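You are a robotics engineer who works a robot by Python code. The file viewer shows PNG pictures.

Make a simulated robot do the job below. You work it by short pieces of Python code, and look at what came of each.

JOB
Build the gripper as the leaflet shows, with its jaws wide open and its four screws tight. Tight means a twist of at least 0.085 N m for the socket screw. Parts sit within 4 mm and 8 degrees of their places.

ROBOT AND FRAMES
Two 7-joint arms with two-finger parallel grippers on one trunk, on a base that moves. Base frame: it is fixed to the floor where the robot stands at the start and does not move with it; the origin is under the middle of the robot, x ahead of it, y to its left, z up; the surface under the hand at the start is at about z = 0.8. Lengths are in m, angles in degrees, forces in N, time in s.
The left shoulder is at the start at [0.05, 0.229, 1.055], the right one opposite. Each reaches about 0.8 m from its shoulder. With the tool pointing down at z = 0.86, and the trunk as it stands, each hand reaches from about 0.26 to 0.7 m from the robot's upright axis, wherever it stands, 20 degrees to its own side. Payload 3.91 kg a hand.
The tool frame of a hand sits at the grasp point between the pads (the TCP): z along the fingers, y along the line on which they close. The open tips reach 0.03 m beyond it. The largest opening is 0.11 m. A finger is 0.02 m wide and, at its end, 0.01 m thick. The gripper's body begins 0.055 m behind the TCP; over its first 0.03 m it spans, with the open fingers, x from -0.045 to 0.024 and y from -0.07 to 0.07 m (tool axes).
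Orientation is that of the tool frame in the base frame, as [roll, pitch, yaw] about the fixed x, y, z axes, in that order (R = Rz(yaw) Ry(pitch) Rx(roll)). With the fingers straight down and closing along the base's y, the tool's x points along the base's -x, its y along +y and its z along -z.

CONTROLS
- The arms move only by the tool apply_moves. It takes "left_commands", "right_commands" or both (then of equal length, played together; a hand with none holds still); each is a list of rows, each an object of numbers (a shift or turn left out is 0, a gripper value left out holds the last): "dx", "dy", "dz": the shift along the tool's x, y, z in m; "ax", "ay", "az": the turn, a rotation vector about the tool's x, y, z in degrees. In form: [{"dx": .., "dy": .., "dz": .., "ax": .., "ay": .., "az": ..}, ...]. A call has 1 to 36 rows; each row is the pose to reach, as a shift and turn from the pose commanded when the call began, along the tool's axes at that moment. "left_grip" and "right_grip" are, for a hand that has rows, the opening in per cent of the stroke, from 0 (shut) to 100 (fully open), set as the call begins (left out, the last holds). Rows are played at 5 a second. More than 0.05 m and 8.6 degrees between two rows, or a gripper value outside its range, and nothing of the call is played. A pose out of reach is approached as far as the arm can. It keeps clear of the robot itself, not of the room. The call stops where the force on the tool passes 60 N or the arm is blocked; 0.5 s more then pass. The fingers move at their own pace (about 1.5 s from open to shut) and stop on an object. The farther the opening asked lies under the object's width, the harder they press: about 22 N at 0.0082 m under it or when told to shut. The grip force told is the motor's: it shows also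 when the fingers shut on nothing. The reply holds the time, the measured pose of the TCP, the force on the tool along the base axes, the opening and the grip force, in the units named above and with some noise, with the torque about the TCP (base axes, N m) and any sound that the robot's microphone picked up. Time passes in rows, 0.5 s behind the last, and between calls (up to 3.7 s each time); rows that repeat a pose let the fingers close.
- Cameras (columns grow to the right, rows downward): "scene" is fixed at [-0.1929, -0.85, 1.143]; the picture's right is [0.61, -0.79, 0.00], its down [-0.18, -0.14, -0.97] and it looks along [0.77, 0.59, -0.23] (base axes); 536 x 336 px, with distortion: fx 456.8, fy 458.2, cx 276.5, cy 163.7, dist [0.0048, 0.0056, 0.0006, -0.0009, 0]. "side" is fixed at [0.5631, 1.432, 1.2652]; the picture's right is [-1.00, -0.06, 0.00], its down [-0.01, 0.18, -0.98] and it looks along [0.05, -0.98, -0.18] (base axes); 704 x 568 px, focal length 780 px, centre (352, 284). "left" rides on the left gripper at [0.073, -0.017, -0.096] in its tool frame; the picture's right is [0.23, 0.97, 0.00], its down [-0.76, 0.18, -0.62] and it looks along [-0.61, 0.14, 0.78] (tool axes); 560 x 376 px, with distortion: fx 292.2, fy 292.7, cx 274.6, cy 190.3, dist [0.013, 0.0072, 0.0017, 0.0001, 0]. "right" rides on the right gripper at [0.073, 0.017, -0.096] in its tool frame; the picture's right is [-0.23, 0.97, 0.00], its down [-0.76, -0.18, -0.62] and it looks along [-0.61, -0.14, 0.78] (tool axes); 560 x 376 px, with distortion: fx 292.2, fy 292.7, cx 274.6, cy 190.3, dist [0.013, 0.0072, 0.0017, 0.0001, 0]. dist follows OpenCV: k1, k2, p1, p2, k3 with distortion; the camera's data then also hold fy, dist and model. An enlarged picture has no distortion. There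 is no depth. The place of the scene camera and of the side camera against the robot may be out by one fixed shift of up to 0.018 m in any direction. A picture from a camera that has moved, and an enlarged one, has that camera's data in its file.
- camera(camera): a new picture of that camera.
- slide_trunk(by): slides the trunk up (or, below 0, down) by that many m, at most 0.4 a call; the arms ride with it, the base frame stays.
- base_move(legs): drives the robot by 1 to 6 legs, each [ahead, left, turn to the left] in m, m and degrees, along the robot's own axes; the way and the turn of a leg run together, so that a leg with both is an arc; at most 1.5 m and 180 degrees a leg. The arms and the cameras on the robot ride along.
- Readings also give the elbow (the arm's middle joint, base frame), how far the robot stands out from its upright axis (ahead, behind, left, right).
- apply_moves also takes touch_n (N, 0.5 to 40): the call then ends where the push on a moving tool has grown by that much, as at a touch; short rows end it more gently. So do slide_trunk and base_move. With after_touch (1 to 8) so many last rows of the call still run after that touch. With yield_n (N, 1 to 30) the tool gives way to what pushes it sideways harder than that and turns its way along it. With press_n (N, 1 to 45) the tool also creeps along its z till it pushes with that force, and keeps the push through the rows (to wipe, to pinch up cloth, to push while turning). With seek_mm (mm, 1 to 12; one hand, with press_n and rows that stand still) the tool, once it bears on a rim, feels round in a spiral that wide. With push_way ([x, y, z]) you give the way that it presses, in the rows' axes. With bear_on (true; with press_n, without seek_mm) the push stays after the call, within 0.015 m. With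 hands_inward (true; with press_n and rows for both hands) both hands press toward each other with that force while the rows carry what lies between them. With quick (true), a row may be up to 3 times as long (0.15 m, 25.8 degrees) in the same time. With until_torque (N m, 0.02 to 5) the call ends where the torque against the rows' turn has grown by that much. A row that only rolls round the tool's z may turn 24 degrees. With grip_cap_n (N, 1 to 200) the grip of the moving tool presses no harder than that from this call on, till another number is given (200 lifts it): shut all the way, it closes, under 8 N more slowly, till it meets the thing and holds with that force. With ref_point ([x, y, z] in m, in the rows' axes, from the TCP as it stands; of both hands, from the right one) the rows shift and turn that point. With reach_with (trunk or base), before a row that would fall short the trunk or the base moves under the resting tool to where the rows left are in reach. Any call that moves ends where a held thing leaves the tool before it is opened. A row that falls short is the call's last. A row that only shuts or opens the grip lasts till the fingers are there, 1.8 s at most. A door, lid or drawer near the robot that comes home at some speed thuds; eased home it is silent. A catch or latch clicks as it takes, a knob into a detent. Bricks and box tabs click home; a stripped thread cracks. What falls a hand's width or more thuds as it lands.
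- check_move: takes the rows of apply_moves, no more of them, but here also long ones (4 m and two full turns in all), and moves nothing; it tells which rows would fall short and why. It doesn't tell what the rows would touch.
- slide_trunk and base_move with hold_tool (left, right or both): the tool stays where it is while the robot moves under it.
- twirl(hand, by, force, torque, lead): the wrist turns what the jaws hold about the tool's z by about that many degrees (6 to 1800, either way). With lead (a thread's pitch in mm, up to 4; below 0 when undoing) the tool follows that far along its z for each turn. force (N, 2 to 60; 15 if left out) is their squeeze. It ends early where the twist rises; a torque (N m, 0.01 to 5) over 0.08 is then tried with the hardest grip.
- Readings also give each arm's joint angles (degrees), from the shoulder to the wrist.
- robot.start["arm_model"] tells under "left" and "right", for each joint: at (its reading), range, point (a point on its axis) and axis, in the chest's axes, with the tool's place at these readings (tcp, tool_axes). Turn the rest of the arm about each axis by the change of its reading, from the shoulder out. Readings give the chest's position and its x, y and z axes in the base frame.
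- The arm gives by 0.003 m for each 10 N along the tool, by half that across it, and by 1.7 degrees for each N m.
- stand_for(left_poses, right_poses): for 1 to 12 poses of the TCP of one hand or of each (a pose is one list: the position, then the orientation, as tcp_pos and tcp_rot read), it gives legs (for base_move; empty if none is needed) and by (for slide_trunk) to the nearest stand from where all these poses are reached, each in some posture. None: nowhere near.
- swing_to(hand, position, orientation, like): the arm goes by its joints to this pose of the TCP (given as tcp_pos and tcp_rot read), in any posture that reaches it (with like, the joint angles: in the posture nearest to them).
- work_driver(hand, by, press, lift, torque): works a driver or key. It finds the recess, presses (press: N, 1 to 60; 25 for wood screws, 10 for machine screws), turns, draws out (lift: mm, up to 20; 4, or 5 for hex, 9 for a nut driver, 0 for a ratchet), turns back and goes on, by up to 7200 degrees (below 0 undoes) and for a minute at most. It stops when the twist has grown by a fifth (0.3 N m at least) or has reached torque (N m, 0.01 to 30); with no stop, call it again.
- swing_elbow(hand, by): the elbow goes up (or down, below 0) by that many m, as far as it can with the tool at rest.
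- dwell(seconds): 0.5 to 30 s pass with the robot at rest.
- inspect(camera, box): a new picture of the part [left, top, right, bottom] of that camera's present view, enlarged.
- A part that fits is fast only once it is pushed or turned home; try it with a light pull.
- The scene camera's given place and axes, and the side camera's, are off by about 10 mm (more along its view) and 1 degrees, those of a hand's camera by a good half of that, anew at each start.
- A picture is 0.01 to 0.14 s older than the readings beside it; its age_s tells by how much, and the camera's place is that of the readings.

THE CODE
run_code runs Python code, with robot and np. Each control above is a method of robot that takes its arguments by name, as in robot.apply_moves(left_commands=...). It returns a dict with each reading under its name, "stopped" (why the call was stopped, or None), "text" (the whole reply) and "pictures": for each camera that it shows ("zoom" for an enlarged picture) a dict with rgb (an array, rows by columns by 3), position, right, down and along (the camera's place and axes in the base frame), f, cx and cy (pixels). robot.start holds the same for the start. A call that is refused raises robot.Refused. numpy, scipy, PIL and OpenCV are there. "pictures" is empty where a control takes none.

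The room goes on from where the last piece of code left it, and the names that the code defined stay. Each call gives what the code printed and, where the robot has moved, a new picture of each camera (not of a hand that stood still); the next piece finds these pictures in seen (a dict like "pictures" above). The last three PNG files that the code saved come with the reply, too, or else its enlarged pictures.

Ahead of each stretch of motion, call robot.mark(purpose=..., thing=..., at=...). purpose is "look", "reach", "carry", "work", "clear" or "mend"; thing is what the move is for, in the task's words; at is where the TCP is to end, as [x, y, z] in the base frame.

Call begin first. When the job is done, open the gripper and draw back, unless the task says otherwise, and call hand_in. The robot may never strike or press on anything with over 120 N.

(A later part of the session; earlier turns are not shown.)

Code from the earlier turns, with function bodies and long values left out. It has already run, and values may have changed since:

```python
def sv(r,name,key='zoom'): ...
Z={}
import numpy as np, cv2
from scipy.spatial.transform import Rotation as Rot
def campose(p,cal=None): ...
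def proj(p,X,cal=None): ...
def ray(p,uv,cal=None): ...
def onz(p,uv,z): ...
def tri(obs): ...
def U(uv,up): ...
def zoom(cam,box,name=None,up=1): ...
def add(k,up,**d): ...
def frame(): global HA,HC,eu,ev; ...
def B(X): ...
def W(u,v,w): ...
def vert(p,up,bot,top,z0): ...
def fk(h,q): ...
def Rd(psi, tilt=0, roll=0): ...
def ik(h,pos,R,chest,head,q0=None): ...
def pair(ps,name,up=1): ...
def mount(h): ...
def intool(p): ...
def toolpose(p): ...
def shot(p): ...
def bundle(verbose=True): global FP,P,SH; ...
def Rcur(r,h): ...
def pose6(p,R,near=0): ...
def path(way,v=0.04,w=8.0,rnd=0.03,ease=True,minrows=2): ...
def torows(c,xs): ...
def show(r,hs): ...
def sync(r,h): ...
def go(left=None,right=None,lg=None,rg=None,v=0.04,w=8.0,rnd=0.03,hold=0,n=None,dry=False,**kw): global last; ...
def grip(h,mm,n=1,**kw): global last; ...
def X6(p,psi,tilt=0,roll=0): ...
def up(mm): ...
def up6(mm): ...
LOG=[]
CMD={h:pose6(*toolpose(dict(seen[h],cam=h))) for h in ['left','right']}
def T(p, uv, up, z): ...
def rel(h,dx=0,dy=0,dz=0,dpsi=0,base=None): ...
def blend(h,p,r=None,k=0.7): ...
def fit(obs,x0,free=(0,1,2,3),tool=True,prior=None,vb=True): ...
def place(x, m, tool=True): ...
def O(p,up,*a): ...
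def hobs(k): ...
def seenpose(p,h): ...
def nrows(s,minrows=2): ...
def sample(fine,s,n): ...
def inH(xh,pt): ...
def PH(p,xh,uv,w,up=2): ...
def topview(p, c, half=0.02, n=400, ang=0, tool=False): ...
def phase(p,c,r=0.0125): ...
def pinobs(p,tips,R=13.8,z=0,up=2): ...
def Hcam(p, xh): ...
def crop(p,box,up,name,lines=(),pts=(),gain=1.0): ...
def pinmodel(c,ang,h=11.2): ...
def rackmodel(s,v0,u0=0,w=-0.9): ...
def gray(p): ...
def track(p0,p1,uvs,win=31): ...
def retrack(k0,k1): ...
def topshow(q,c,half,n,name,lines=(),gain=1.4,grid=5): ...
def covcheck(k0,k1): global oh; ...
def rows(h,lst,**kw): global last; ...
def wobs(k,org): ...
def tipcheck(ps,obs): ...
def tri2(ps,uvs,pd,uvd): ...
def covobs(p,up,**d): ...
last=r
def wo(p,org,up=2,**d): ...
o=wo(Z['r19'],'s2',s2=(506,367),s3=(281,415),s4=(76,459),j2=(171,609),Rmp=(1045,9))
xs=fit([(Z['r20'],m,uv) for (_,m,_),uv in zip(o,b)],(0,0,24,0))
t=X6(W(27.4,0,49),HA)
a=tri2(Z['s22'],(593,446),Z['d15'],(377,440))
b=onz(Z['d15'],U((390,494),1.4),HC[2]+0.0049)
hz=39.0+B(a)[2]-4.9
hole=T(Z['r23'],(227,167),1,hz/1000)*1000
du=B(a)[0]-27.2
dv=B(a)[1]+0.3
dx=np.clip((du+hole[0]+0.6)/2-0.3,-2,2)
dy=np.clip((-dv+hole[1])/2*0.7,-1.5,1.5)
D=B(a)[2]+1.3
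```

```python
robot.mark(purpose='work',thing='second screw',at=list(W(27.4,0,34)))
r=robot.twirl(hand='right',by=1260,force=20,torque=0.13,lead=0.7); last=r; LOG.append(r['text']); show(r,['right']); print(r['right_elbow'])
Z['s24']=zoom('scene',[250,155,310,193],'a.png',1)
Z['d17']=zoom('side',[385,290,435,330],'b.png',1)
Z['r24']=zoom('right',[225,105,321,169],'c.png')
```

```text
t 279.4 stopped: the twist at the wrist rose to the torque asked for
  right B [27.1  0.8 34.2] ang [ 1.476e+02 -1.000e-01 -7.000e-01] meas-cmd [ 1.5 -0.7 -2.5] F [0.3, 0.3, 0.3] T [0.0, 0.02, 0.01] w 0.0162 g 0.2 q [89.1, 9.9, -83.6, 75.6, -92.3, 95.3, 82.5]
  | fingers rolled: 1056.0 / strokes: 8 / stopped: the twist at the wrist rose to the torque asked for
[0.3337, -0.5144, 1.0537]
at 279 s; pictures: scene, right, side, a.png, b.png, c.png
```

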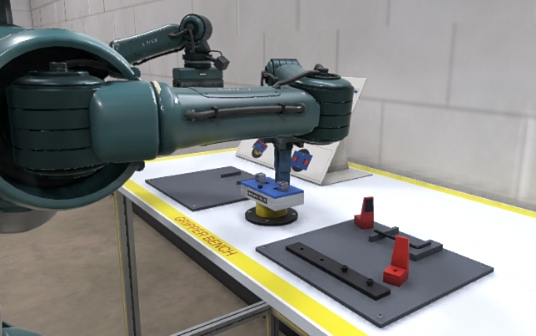

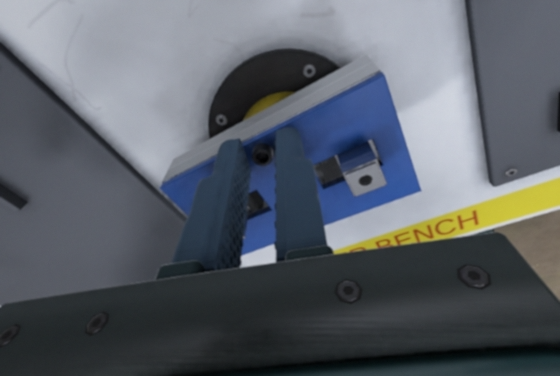

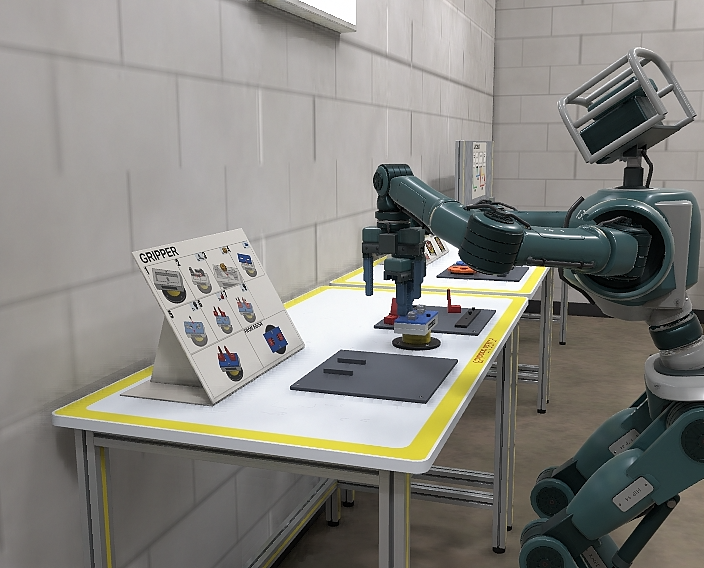

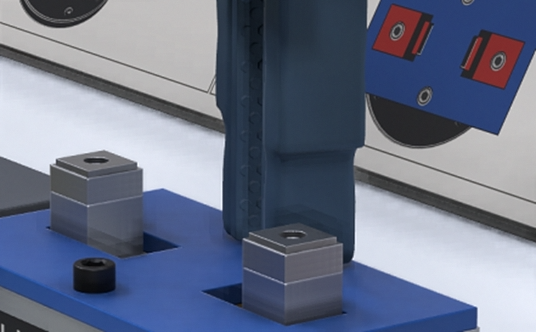

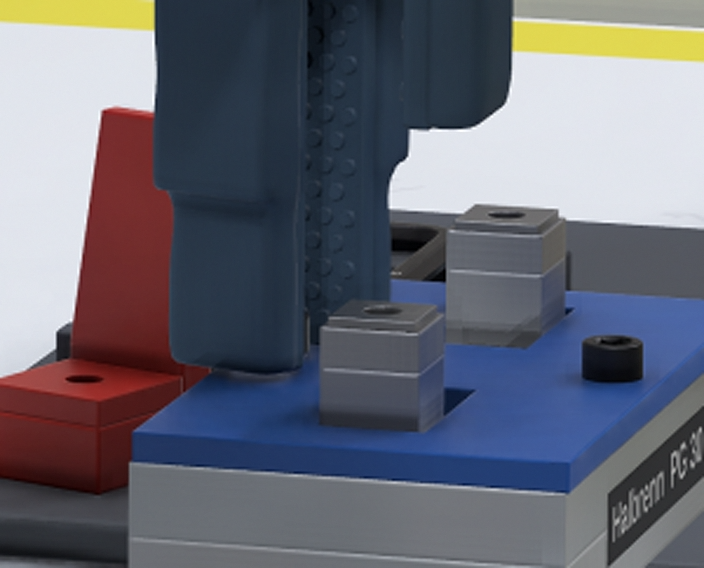

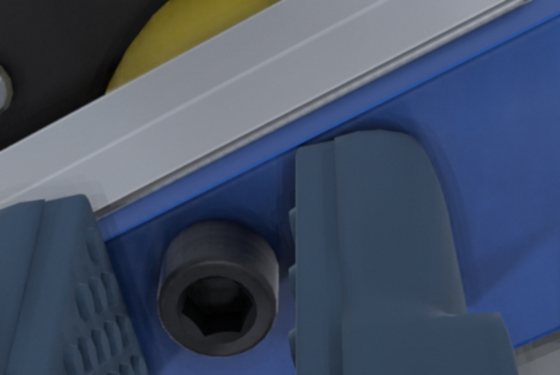

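```python
ch=np.array(last['chest position']); print(ch,last['left_joint angles'],last['right_joint angles'])
def ikpath(h,way,q,step=4):
    f,s=path(way); X=sample(f,s,nrows(s))
    for i,x in enumerate(X):
        q,e=ik(h,x[:3],Rd(*x[3:]),ch,-15.4,q)
        if i%step==0 or i==len(X)-1:
            el=Rot.from_euler('z',-15.4,degrees=True).apply(fk(h,q)[2][3])+ch
            print('  ',h,i,B(x[:3]),x[3:].round(0),q.round(0),round(e,1),'elbow',B(el))
    return q
CMD['right']=pose6(np.array(last['right_tcp_pos']),Rcur(last,'right'),-212); blend('right',Z['r24'],None,0.5)
c=CMD['right']; kp=X6(W(77,-240,-18),-106)
q=ikpath('right',[c,c+up6(40),kp+up6(80),kp],np.array(last['right_joint angles']),8)
HR=X6(W(-50,-30,130),-286,45)
q=ikpath('right',[kp,kp+up6(70),X6(W(-30,-90,130),-286,10),HR],q)
HL=X6(W(-50,35,160),HA,0,-45)
q=ikpath('left',[CMD['left'],HL],np.array(last['left_joint angles']))
q=ikpath('left',[HL,X6(W(-27,0,125),74)],q)
```

```text
[ 0.0582 -0.1693  1.0585] [99.3, 54.1, -80.2, 99.4, -81.5, 106.0, -43.7] [89.1, 9.9, -83.6, 75.6, -92.3, 95.3, 82.5]
   right 0 [26.4  0.4 42. ] [-212.   -0.   -1.] [ 90.  10. -83.  76. -92.  96.  83.] 0.0 elbow [-112.8 -266.6  198. ]
   right 8 [  50.6 -114.3   68.3] [-162.   -0.   -0.] [ 92.  25. -81.  80. -90. 100.  21.] 0.0 elbow [-132.4 -348.1  207.5]
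   right 16 [  77.  -240.    11.9] [-106.    0.    0.] [ 86.  39. -83.  78. -94.  94. -51.] 0.0 elbow [-167.6 -413.8  182.8]
   right 18 [  77. -240.  -18.] [-106.    0.    0.] [ 84.  39. -84.  78. -95.  91. -51.] 0.0 elbow [-168.5 -413.6  170.2]
   right 0 [  77.  -240.   -10.1] [-106.    0.    0.] [ 84.  39. -84.  78. -95.  92. -51.] 0.0 elbow [-168.3 -413.8  173.5]
   right 4 [  68.4 -227.9   56.1] [-120.    1.    0.] [ 91.  38. -82.  80. -92.  99. -33.] 0.0 elbow [-164.4 -409.6  201.8]
   right 8 [  49.6 -201.7   71.9] [-152.    3.    0.] [ 92.  36. -81.  83. -89. 103.   4.] 0.0 elbow [-158.5 -400.1  209. ]
   right 12 [  30.9 -175.4   85.6] [-184.    4.    0.] [ 93.  34. -81.  85. -85. 105.  40.] 0.0 elbow [-153.2 -390.5  215.1]
   right 16 [  12.2 -149.1   99.3] [-215.    6.    0.] [ 94.  33. -80.  87. -81. 104.  76.] 0.0 elbow [-150.8 -385.5  220.9]
   right 20 [  -6.6 -122.8  112.9] [-247.    8.    0.] [ 96.  33. -79.  92. -77. 101. 112.] 0.0 elbow [-151.6 -385.7  227.9]
   right 24 [-26.8 -91.5 126.3] [-278.   13.    0.] [ 97.  34. -78.  98. -75.  94. 149.] 0.0 elbow [-155.1 -390.5  233.6]
   right 28 [-46.6 -40.2 130. ] [-286.   39.    0.] [ 87.  40. -71. 108. -73.  70. 158.] 0.0 elbow [-171.1 -419.   189.3]
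   right 30 [-50. -30. 130.] [-286.   45.    0.] [ 84.  41. -69. 109. -72.  65. 157.] 0.0 elbow [-175.  -423.3  176.4]
   left 0 [-20.7 266.4 130.7] [73.  0. -1.] [100.  54. -80.  99. -82. 106. -45.] 0.0 elbow [-233.4  462.4  232.9]
   left 4 [-26.8 217.7 136.9] [ 54.   0. -10.] [ 99.  53. -77. 108. -84.  99. -54.] 0.0 elbow [-228.9  458.8  232.7]
   left 8 [-35.7 148.1 145.7] [ 27.   0. -23.] [ 96.  51. -73. 115. -85.  86. -72.] 0.0 elbow [-221.6  453.7  223. ]
   left 12 [-44.5  78.5 154.5] [  1.   0. -37.] [ 89.  47. -67. 113. -78.  74. -96.] 0.0 elbow [-203.5  438.   199.6]
   left 16 [-50.  35. 160.] [-16.   0. -45.] [  84.   41.  -64.  108.  -70.   71. -114.] 0.0 elbow [-182.4  413.   178.1]
   left 0 [-49.7  34.5 159.5] [-15.   0. -44.] [  84.   41.  -64.  108.  -71.   71. -112.] 0.0 elbow [-182.3  412.9  180.2]
   left 4 [-44.9  27.2 152.2] [  4.   0. -35.] [ 92.  38. -71. 112. -84.  73. -85.] 0.0 elbow [-172.2  399.5  210.5]
   left 8 [-38.1  16.9 141.9] [ 31.   0. -22.] [100.  28. -78. 108. -90.  85. -52.] 0.0 elbow [-149.2  351.2  248.6]
   left 12 [-31.3   6.5 131.5] [57.  0. -8.] [103.  18. -83.  95. -84.  96. -29.] 0.0 elbow [-134.   299.9  264.5]
   left 16 [-27.  -0. 125.] [74.  0.  0.] [102.  13. -84.  86. -79.  99. -16.] 0.0 elbow [-128.4  278.   262. ]
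at 279 s; pictures: none, as the robot has not moved
```

```python
kt=tri([(Z['r5'],U((827,567),2)),(Z['sK'],U((150,150),2))]); ke=tri([(Z['r5'],U((591,678),2)),(Z['sK'],U((820,297),2))]); print(B(kt),B(ke))
zk=(kt[2]+ke[2])/2; k2=onz(Z['r5'],U((610,605),2),zk); print(B(k2))
dk=(k2-kt); dk[2]=0; dk/=np.linalg.norm(dk); aK=np.degrees(np.arctan2(dk[1],dk[0])); print(aK)
KEY0=(kt.copy(),ke.copy(),aK)
kp=X6(kt+dk*0.030+up(29+10),aK); c=CMD['right']; c1=c+up6(42); c1[4:]=0
robot.mark(purpose='reach',thing='hex key',at=list(kp[:3]))
go(right=[c1,X6(W(55,-170,85),aK-22),kp+up6(30),kp],rg=26,v=0.035,rnd=0.025)
Z['r25']=zoom('right',[170,60,400,250],'a.png',2)
Z['s25']=zoom('scene',[362,212,452,268],'b.png',2)
print('seen-cmd',((seenpose(Z['r25'],'right')-CMD['right'])[:3]*1000).round(1))
```

```text
[  75.9 -211.3  -40.3] [ 109.7 -304.1  -40.1]
[  75.9 -288.5  -40.2]
-105.96323815903843
t 283.6 stopped: None
  right B [  76.2 -242.9   -0.4] ang [-105.9    0.2    0. ] meas-cmd [-0.1 -1.7  0.8] F [0.2, -0.3, 0.5] T [-0.02, -0.03, -0.02] w 0.026 g 0.0 q [84.5, 39.4, -82.7, 78.2, -95.0, 93.0, -51.2]
  | right joints allow a turn about the tool's z of: [220.0, -120.0]
seen-cmd [-0.7 -1.6  0. ]
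at 284 s; pictures: scene, right, side, a.png, b.png
```

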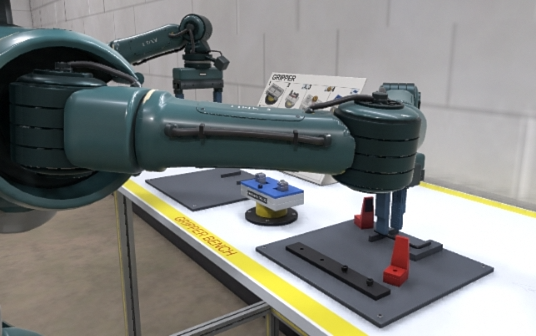

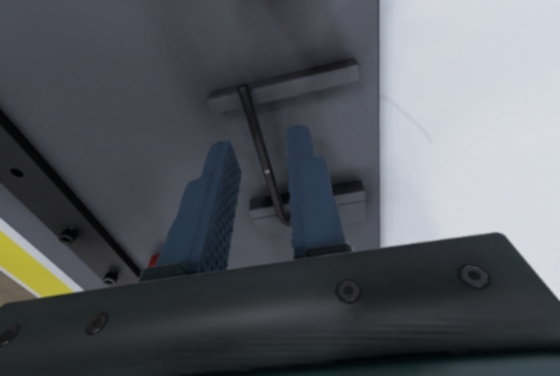

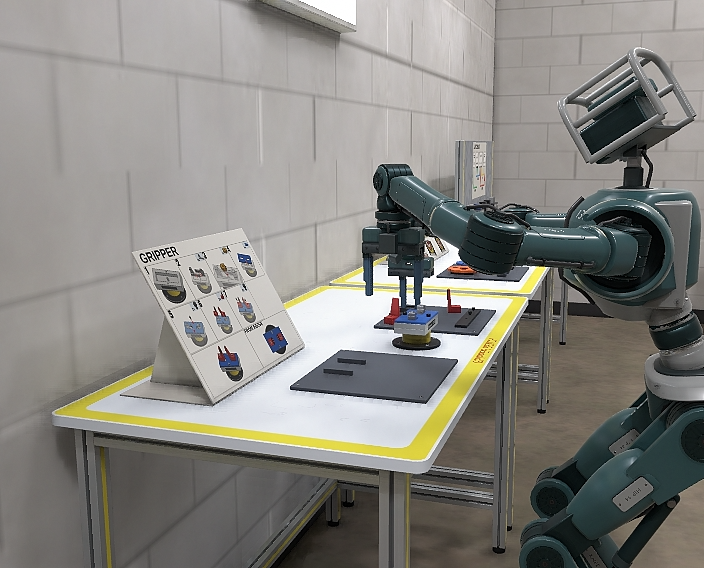

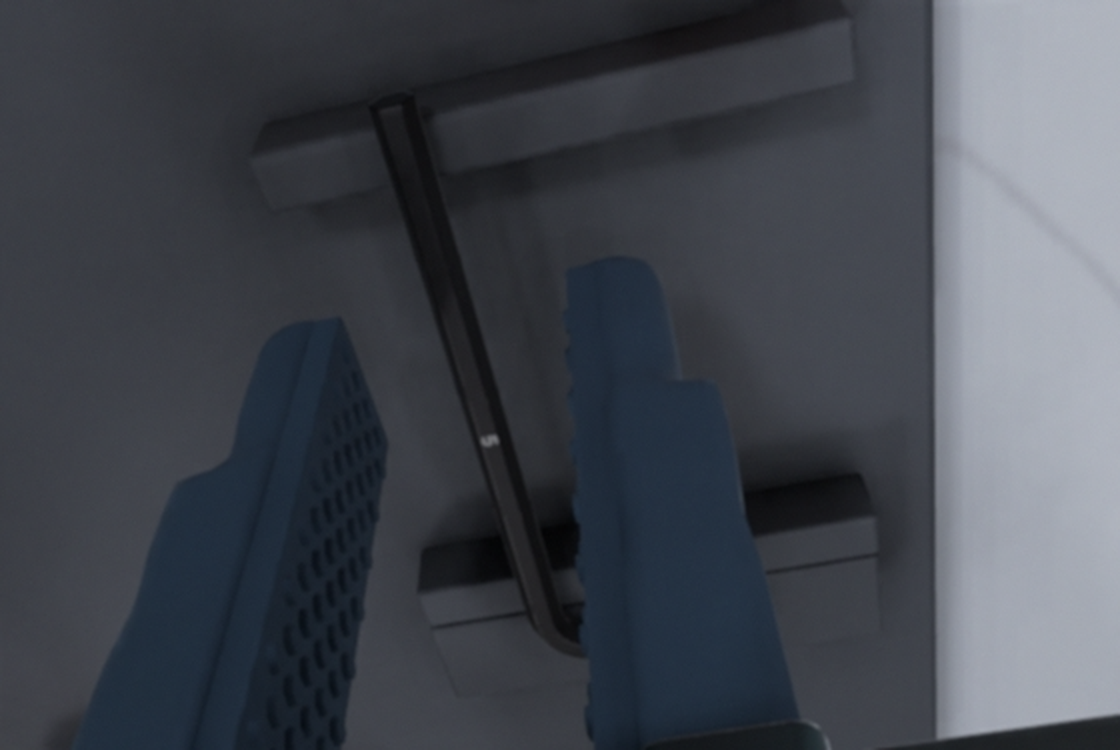

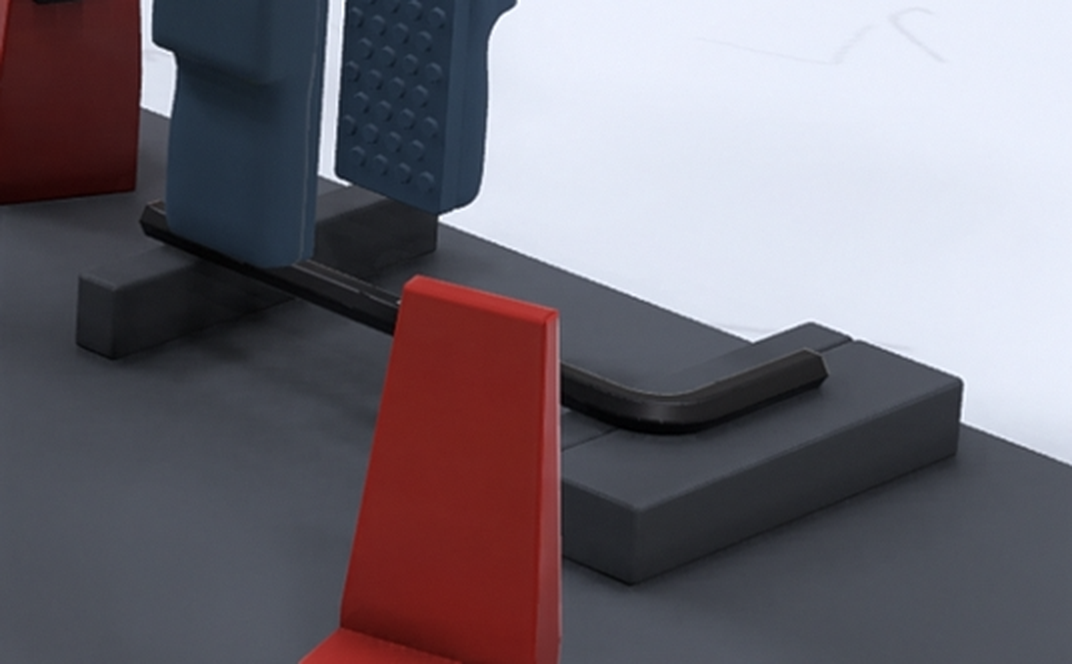

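```python
zk_t=(np.array(toolpose(Z['r25'])[0])[2]+last['right_tcp_pos'][2])/2*1000-zk*1000; print(zk_t)
A=[T(Z['r25'],uv,2,(zk_t-2.5)/1000)*1000 for uv in [(390,107),(489,440),(535,590)]]; print(np.round(A,2))
sl=np.polyfit([a[0] for a in A],[a[1] for a in A],1); print(sl,np.degrees(np.arctan(sl[0])))
t=rel('right',0,sl[1],zk_t-21,-np.degrees(np.arctan(sl[0])))
robot.mark(purpose='reach',thing='hex key',at=list(t[:3]))
go(right=[t],v=0.01); grip('right',0)
KEYPICK=CMD['right'].copy()
robot.mark(purpose='carry',thing='hex key',at=list(W(-50,-30,130)))
rows('right',[(0,0,-z) for z in (1.5,5,10,17,25)])
Z['r26']=zoom('right',[170,60,400,250],'a.png',2)
Z['s26']=zoom('scene',[362,195,452,251],'b.png',2)
```

```text
39.32992361829474
[[ 30.43  -2.15  36.83]
 [-16.99  -2.43  36.83]
 [-46.03  -2.39  36.83]]
[ 0.0034756  -2.28668594] 0.19913617767877959
t 284.9 stopped: None
  right B [  74.2 -241.6  -18.9] ang [-1.06e+02  1.00e-01 -1.00e-01] meas-cmd [ 0.5 -0.5  0.7] F [0.1, -0.3, -0.3] T [0.02, 0.0, 0.01] w 0.026 g 0.1 q [82.8, 39.7, -83.3, 78.8, -95.9, 91.1, -50.8]
  | right joints allow a turn about the tool's z of: [220.0, -120.0]
t 285.7 stopped: None
  right B [  74.2 -241.6  -18.9] ang [-1.06e+02  1.00e-01 -1.00e-01] meas-cmd [ 0.5 -0.5  0.7] F [0.0, -0.8, 1.3] T [0.0, 0.04, -0.01] w 0.0046 g 22.3 q [82.7, 39.7, -83.2, 78.7, -95.9, 91.1, -50.8]
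  | right joints allow a turn about the tool's z of: [220.0, -120.0]
t 287.1 stopped: None
  right B [  73.9 -242.1    6.1] ang [-1.06e+02  1.00e-01 -1.00e-01] meas-cmd [ 0.1 -0.9  0.7] F [0.6, -0.3, -0.4] T [0.02, -0.02, -0.01] w 0.0046 g 22.5 q [85.0, 39.9, -82.3, 79.2, -94.7, 93.8, -50.5]
  | right joints allow a turn about the tool's z of: [220.0, -120.0]
at 287 s; pictures: scene, right, side, a.png, b.png
```

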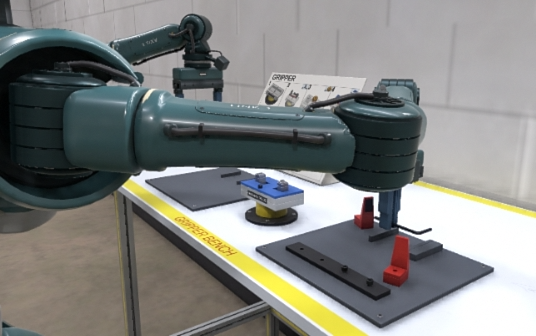

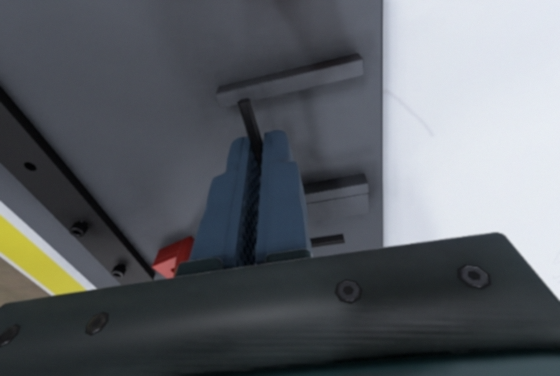

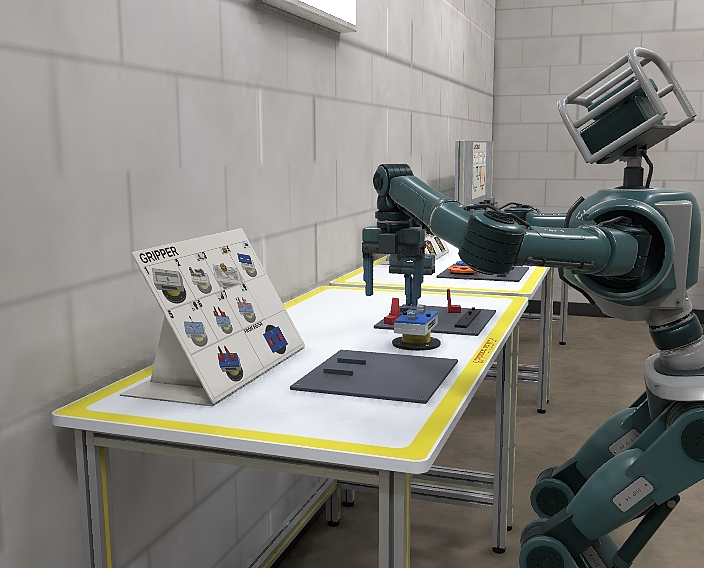

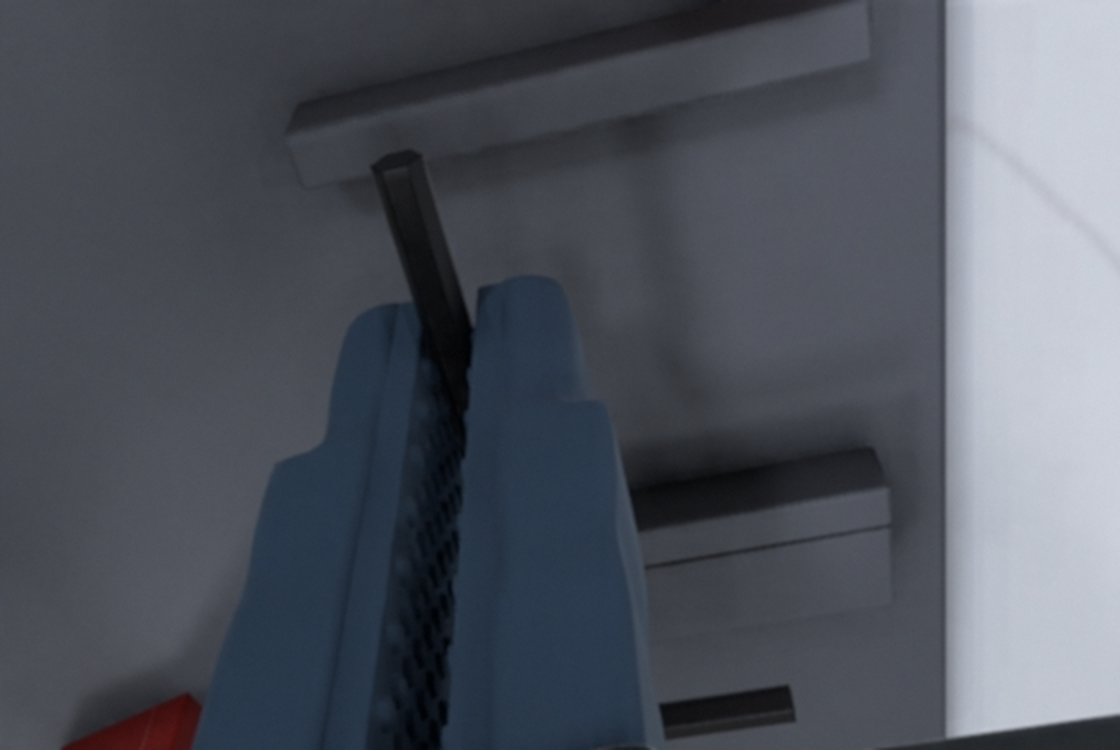

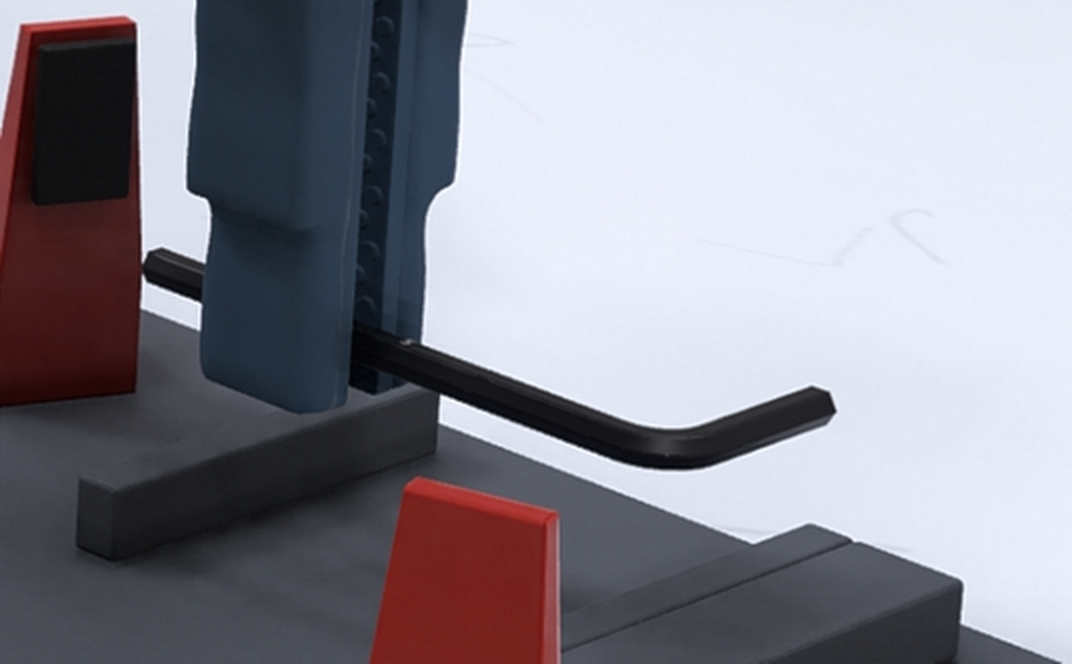

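```python
tp,tR=toolpose(Z['r26'])
for a,b in [((398,161),(157,266)),((791,704),(822,403))]: print(tR.T@(tri([(Z['r26'],U(a,2)),(Z['s26'],U(b,2))])-tp)*1000)
HR=X6(W(-50,-30,130),-276,45); RR=Rd(*HR[3:])
bend=HR[:3]+RR@np.array([-0.063,0,0.021])
def leftfor(bend,zdir,short,back):
    x=short-zdir*(short@zdir); x/=np.linalg.norm(x); R=np.array([x,np.cross(zdir,x),zdir]).T
    return pose6(bend-zdir*(0.004+back/1000),R,-10)
HL=leftfor(bend,RR[:,0],RR[:,1],50); print(B(HL[:3]),HL[3:])
CMD['left']=pose6(np.array(last['left_tcp_pos']),Rcur(last,'left'),74)
c=CMD['right']; wr=[c+up6(45),X6(W(-35,-85,128),-272,14),HR]; wl=[X6(W(-45,170,200),HL[3]+15,0,-36),HL]
go(left=wl,right=wr,dry=True,v=0.03,rnd=0.03)
```

```text
[29.76954007  0.73203333 20.17108363]
[-62.49614006  33.14315743  19.99729737]
[-67.   66.1 197.9] [ -6.  -0. -45.]
29 rows every row is in reach
at 287 s; pictures: scene, side
```

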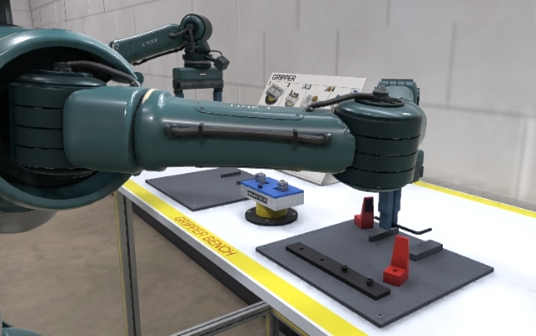

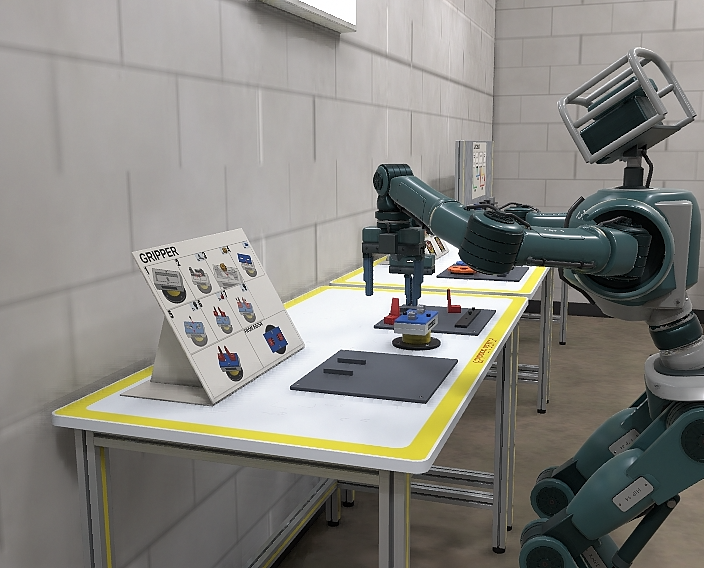

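```python
robot.mark(purpose='carry',thing='hex key',at=list(HR[:3]))
go(left=wl,right=wr,v=0.03,rnd=0.03,lg=30)
Z['l40']=zoom('left',[170,20,400,190],'a.png',2)
Z['d18']=zoom('side',[390,230,490,310],'b.png',1.4)
print('seen-cmd',((seenpose(Z['l40'],'left')-CMD['left'])[:3]*1000).round(1))
```

```text
t 293.3 stopped: None
  left B [-65.7  66.4 199.3] ang [ -5.9   0.1 -44.9] meas-cmd [ 1.4 -0.   1.4] F [-0.3, -0.4, 0.7] T [0.01, -0.04, -0.02] w 0.03 g 0.1 q [90.3, 48.3, -63.5, 114.3, -69.4, 70.0, -101.5]
  right B [-50.5 -31.4 133. ] ang [-275.8   44.9    0. ] meas-cmd [-0.8 -1.2  3. ] F [-0.3, 0.1, 0.1] T [-0.04, 0.02, 0.02] w 0.0046 g 22.4 q [91.7, 40.4, -79.4, 103.5, -58.8, 64.9, 140.5]
  | left joints allow a turn about the tool's z of: [70.0, -320.0] / right joints allow a turn about the tool's z of: [80.0, -320.0]
seen-cmd [ 4.1 -0.5  0.1]
at 293 s; pictures: scene, right, left, side, a.png, b.png
```

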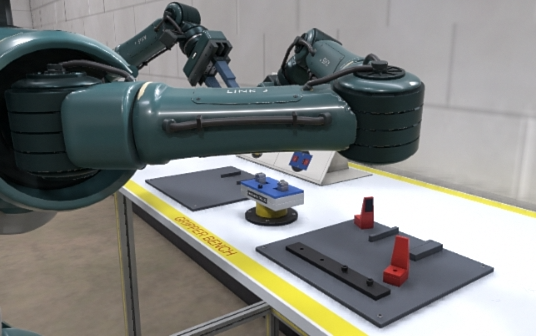

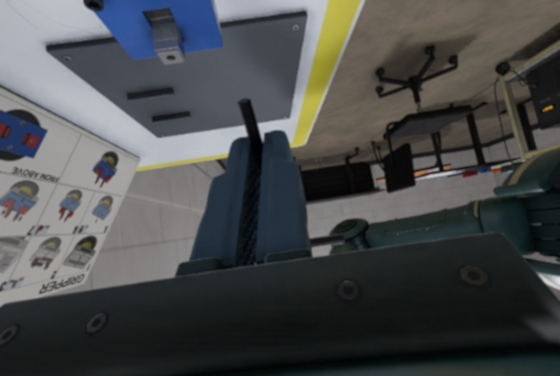

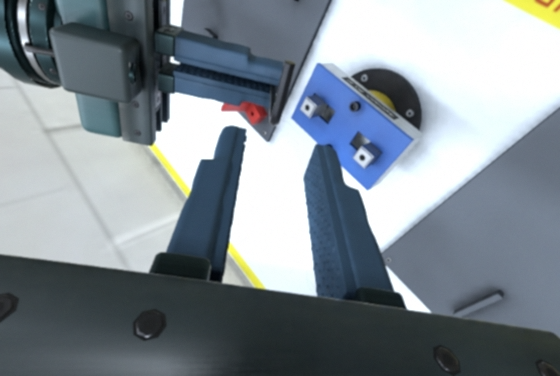

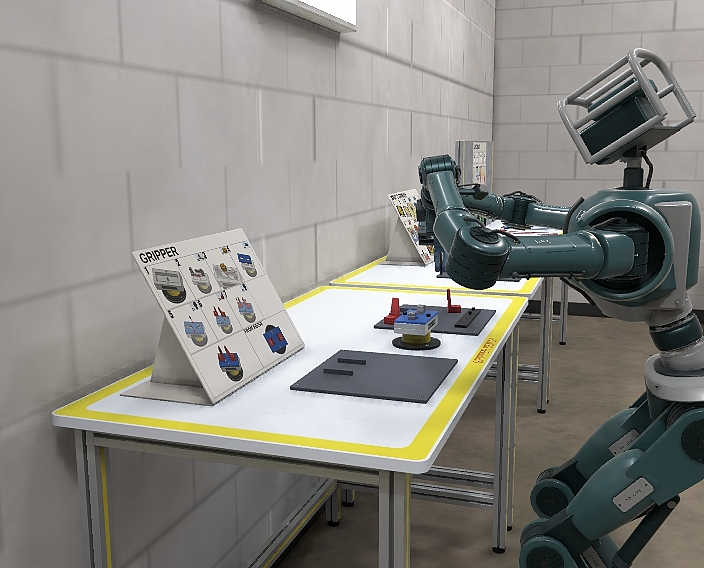

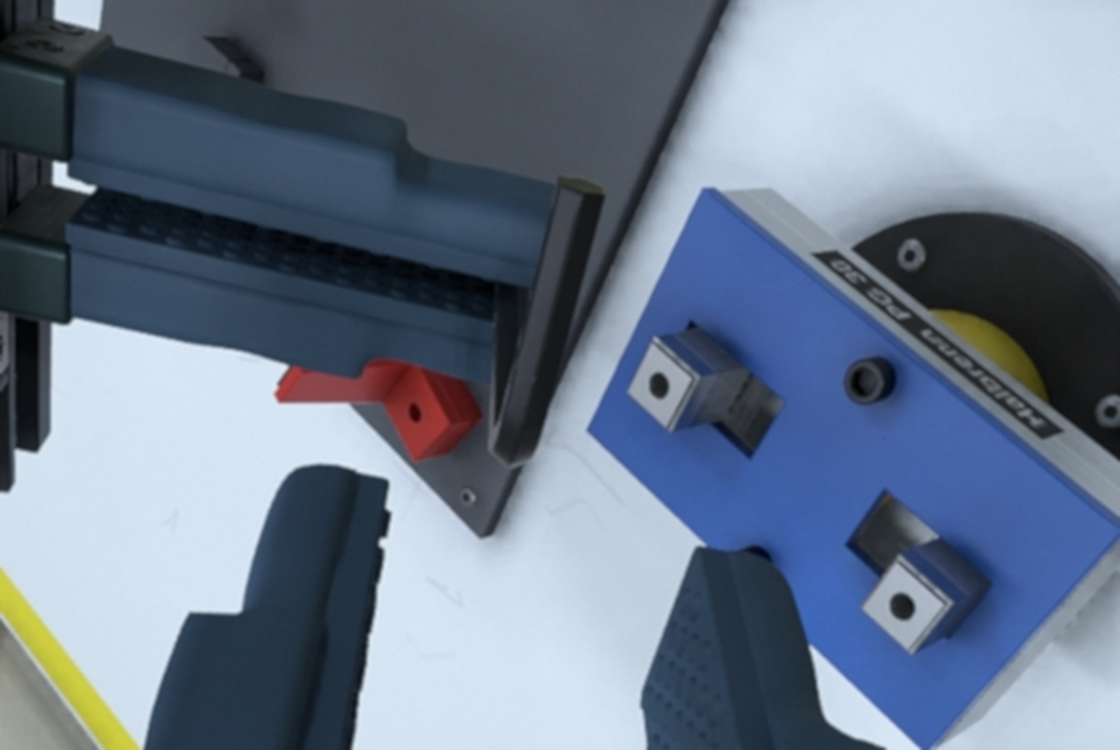

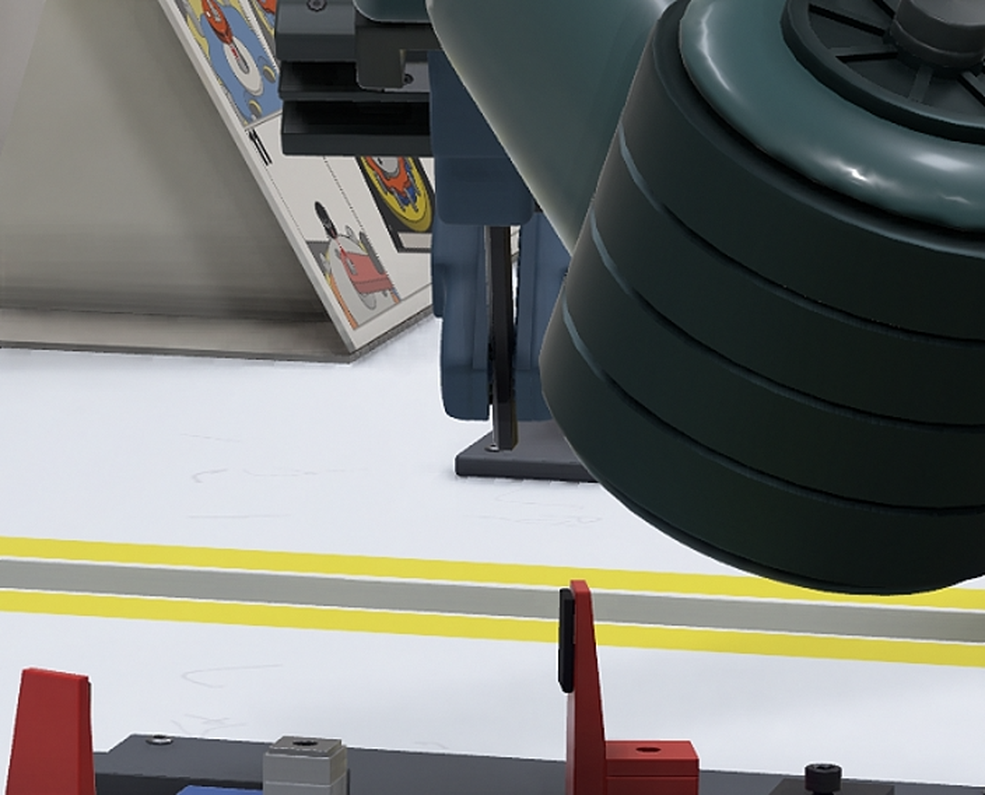

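```python
def keylines(x,L=92.5,S=33.5):
    # x: place of the legs' crossing in the tool frame (mm), then turns about the tool's x, y, z
    R=Rot.from_euler('xyz',list(x[3:])+[0]*(6-len(x)),degrees=True).as_matrix(); rb=7.0
    c=[(np.array([0,0,L]),np.array([-1,0,0.]))]+[(np.array([rb-rb*np.cos(a),0,rb-rb*np.sin(a)]),np.array([-np.cos(a),0,-np.sin(a)])) for a in np.radians(np.arange(0,91,15))]+[(np.array([S,0,0]),np.array([0,0,-1.]))]
    out=[]; hexp=[(2.887*np.cos(t),2.887*np.sin(t)) for t in np.radians(np.arange(0,361,60))]
    f=lambda p,n,h:(np.array(x[:3])+R@(p+n*h[0]+np.array([0,h[1],0])))/1000
    for h in hexp[:6]: out.append(([f(p,n,h) for p,n in c],(255,60,60)))
    for p,n in (c[0],c[-1]): out.append(([f(p,n,h) for h in hexp],(0,255,0)))
    return out
Z['l41']=zoom('left',[235,50,335,135])
pl=intool(Z['l40'])
for z in (52,54,56): print(z,(onz(pl,U((581,187),2),z/1000)*1000).round(1))
tl,Rl=toolpose(Z['l40']); tr_=np.array(last['right_tcp_pos']); print('by readings',Rl.T@(tr_+Rcur(last,'right')@np.array([-0.0625,0,0.0202])-(tl+np.array(last['left_tcp_pos']))/2)*1000)
e=onz(pl,U((581,187),2),0.0535)*1000
crop(intool(Z['l41']),(130,0,430,375),3,'a.png',keylines([e[0]-33.5,e[1],53.5]),gain=1.6)
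```

```text
52 [34.8 -2.4 52. ]
54 [34.3 -2.2 54. ]
56 [33.8 -2.  56. ]
by readings [ 3.91784626 -3.29289795 53.84099602]
at 293 s; pictures: a.png
```

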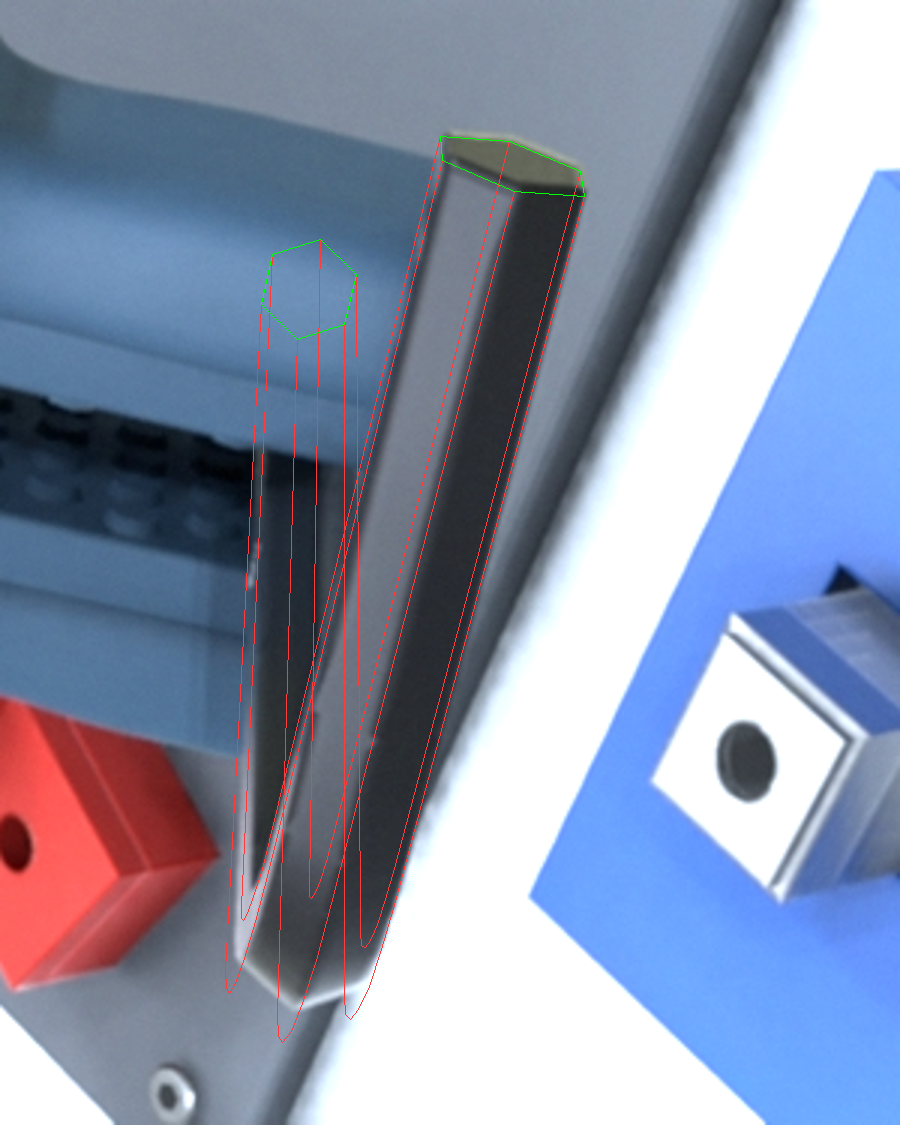

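```python
t=rel('left',1.2,-1.2,50)
robot.mark(purpose='reach',thing='hex key',at=list(t[:3]))
go(left=[t],v=0.015)
Z['l42']=zoom('left',[215,60,365,210],'b.png',1); Z['d19']=zoom('side',[415,230,475,290],'c.png',1.4)
tl,Rl=toolpose(Z['l42']); print('by readings',Rl.T@(np.array(last['right_tcp_pos'])+Rcur(last,'right')@np.array([-0.0625,0,0.0202])-(tl+np.array(last['left_tcp_pos']))/2)*1000)
crop(intool(Z['l42']),(130,0,430,375),3,'a.png',keylines([0,0,4]),gain=1.6)
```

```text
t 295.2 stopped: None
  left B [-61.5  32.2 163.3] ang [ -5.8   0.1 -44.9] meas-cmd [ 0.8  1.8 -0.1] F [-0.6, 0.1, 0.0] T [-0.03, 0.01, 0.01] w 0.03 g 0.2 q [87.4, 43.6, -67.2, 115.2, -76.6, 65.2, -98.0]
  | left joints allow a turn about the tool's z of: [70.0, -330.0]
by readings [ 0.69743257 -3.83055179  4.20546619]
at 295 s; pictures: scene, left, side, b.png, c.png, a.png
```

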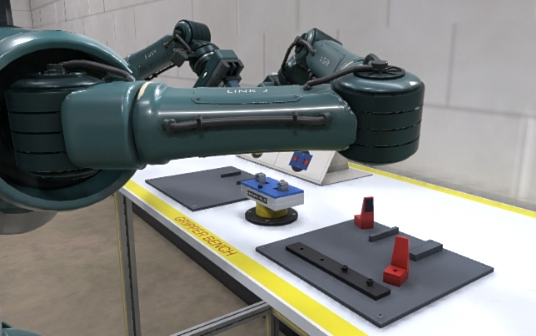

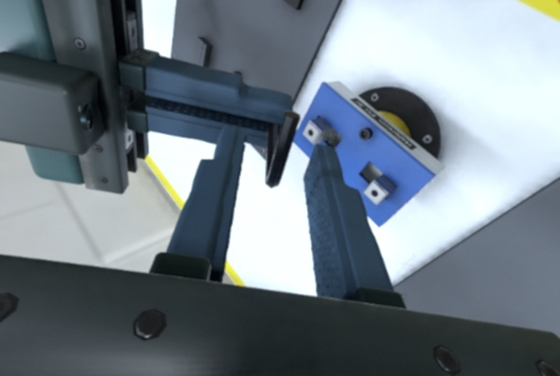

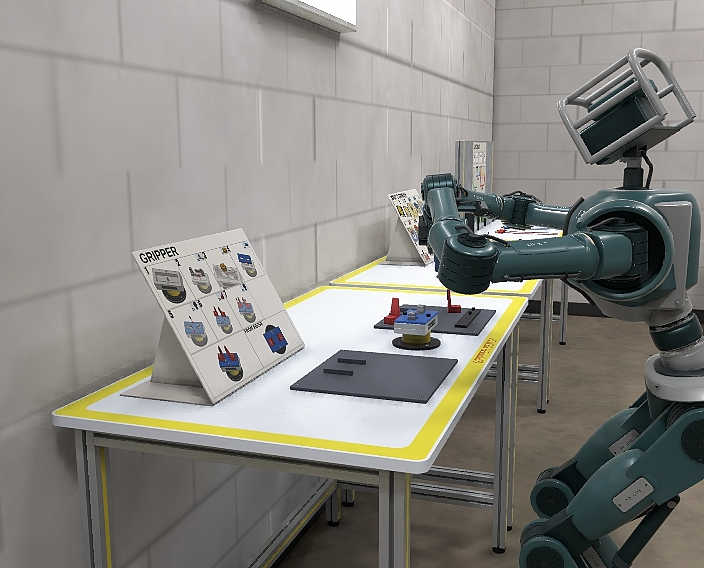

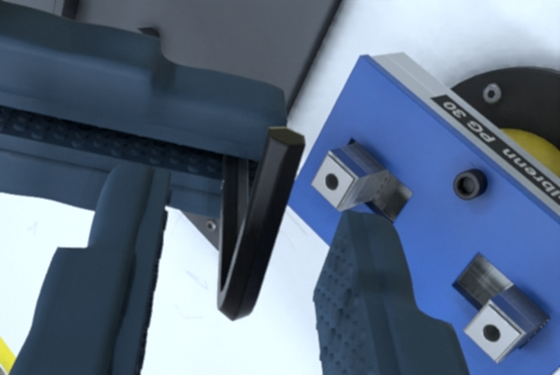

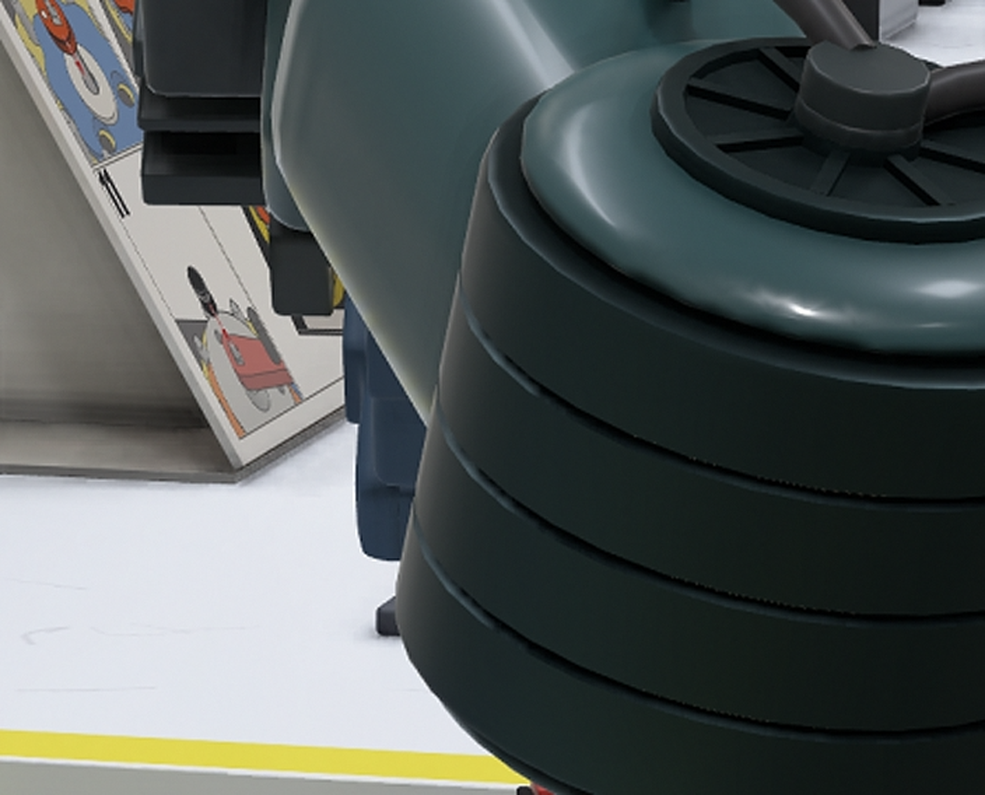

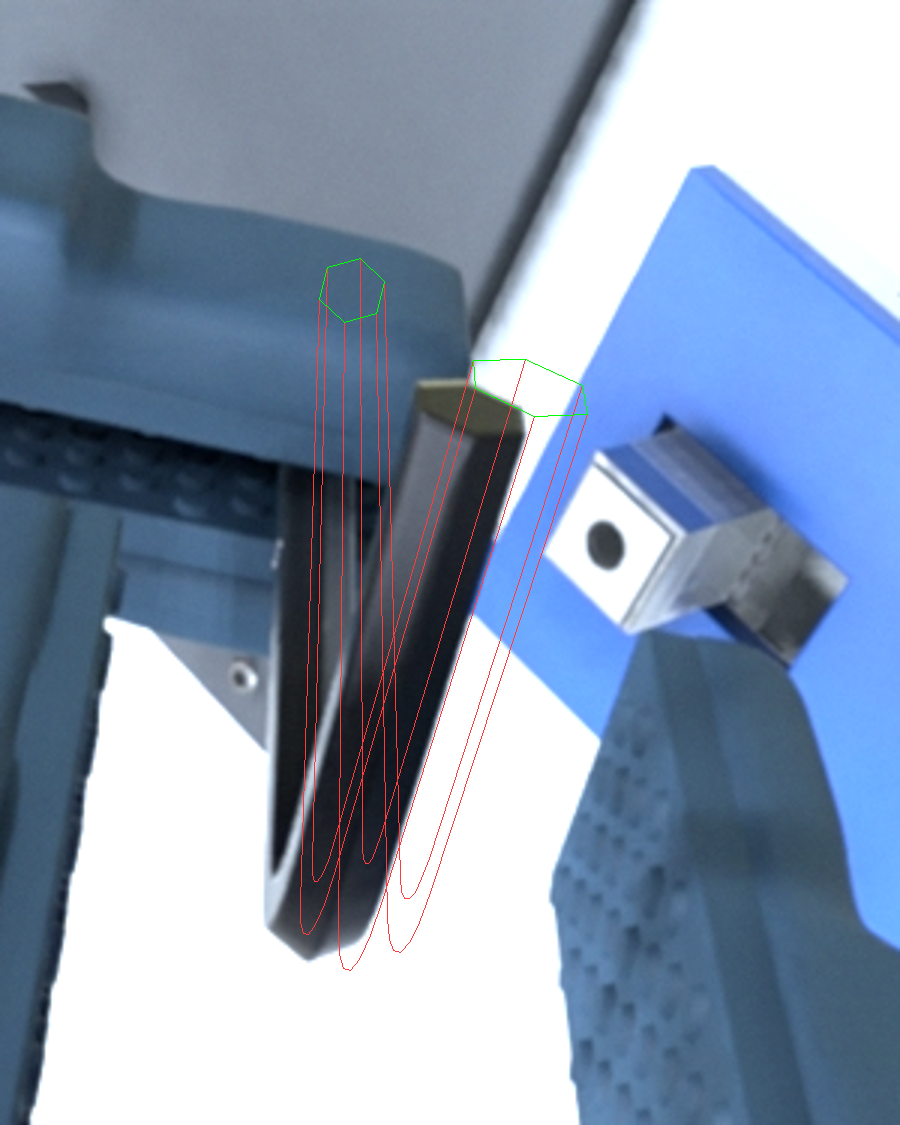

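```python
go(left=[rel('left',0,-2.1,0)],n=3)
grip('left',0,grip_cap_n=200)
print('right F',last['right_wrist_force'],last['right_ft_torque'])
if 0.003<last['left_width']<0.0065:
    robot.mark(purpose='clear',thing='hex key',at=list(rel('right',0,0,-50)[:3]))
    grip('right',34)
Z['l43']=zoom('left',[215,60,365,210],'b.png',1); Z['r27']=zoom('right',[170,60,400,270],'c.png',2)
crop(intool(Z['l43']),(130,0,430,375),3,'a.png',keylines([0,0,3.5]),gain=1.6)
```

```text
t 296.1 stopped: None
  left B [-61.6  30.2 164.6] ang [ -5.8   0.1 -44.9] meas-cmd [ 0.4  1.3 -0.3] F [0.0, 0.4, -0.1] T [0.0, -0.02, 0.01] w 0.03 g 0.1 q [87.6, 43.0, -67.2, 114.7, -76.6, 65.4, -97.9]
  | left joints allow a turn about the tool's z of: [70.0, -330.0]
t 296.9 stopped: None
  left B [-61.6  30.4 164.5] ang [ -5.8   0.1 -44.9] meas-cmd [ 0.5  1.5 -0.4] F [0.2, 2.1, 0.9] T [-0.01, 0.0, -0.03] w 0.0048 g 21.8 q [87.6, 43.0, -67.2, 114.7, -76.6, 65.4, -97.9]
  | left joints allow a turn about the tool's z of: [70.0, -330.0]
right F [0.4, -0.1, 0.3] [0.02, 0.02, -0.02]
t 297.7 stopped: None
  right B [-48.6 -31.2 130.9] ang [-2.761e+02  4.470e+01  1.000e-01] meas-cmd [ 1.1 -1.6  0.9] F [-0.4, -1.2, 1.0] T [0.01, 0.0, 0.0] w 0.0337 g 0.1 q [91.7, 40.4, -79.4, 103.4, -58.7, 65.0, 140.5]
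  | right joints allow a turn about the tool's z of: [80.0, -320.0]
at 298 s; pictures: scene, right, left, side, b.png, c.png, a.png
```

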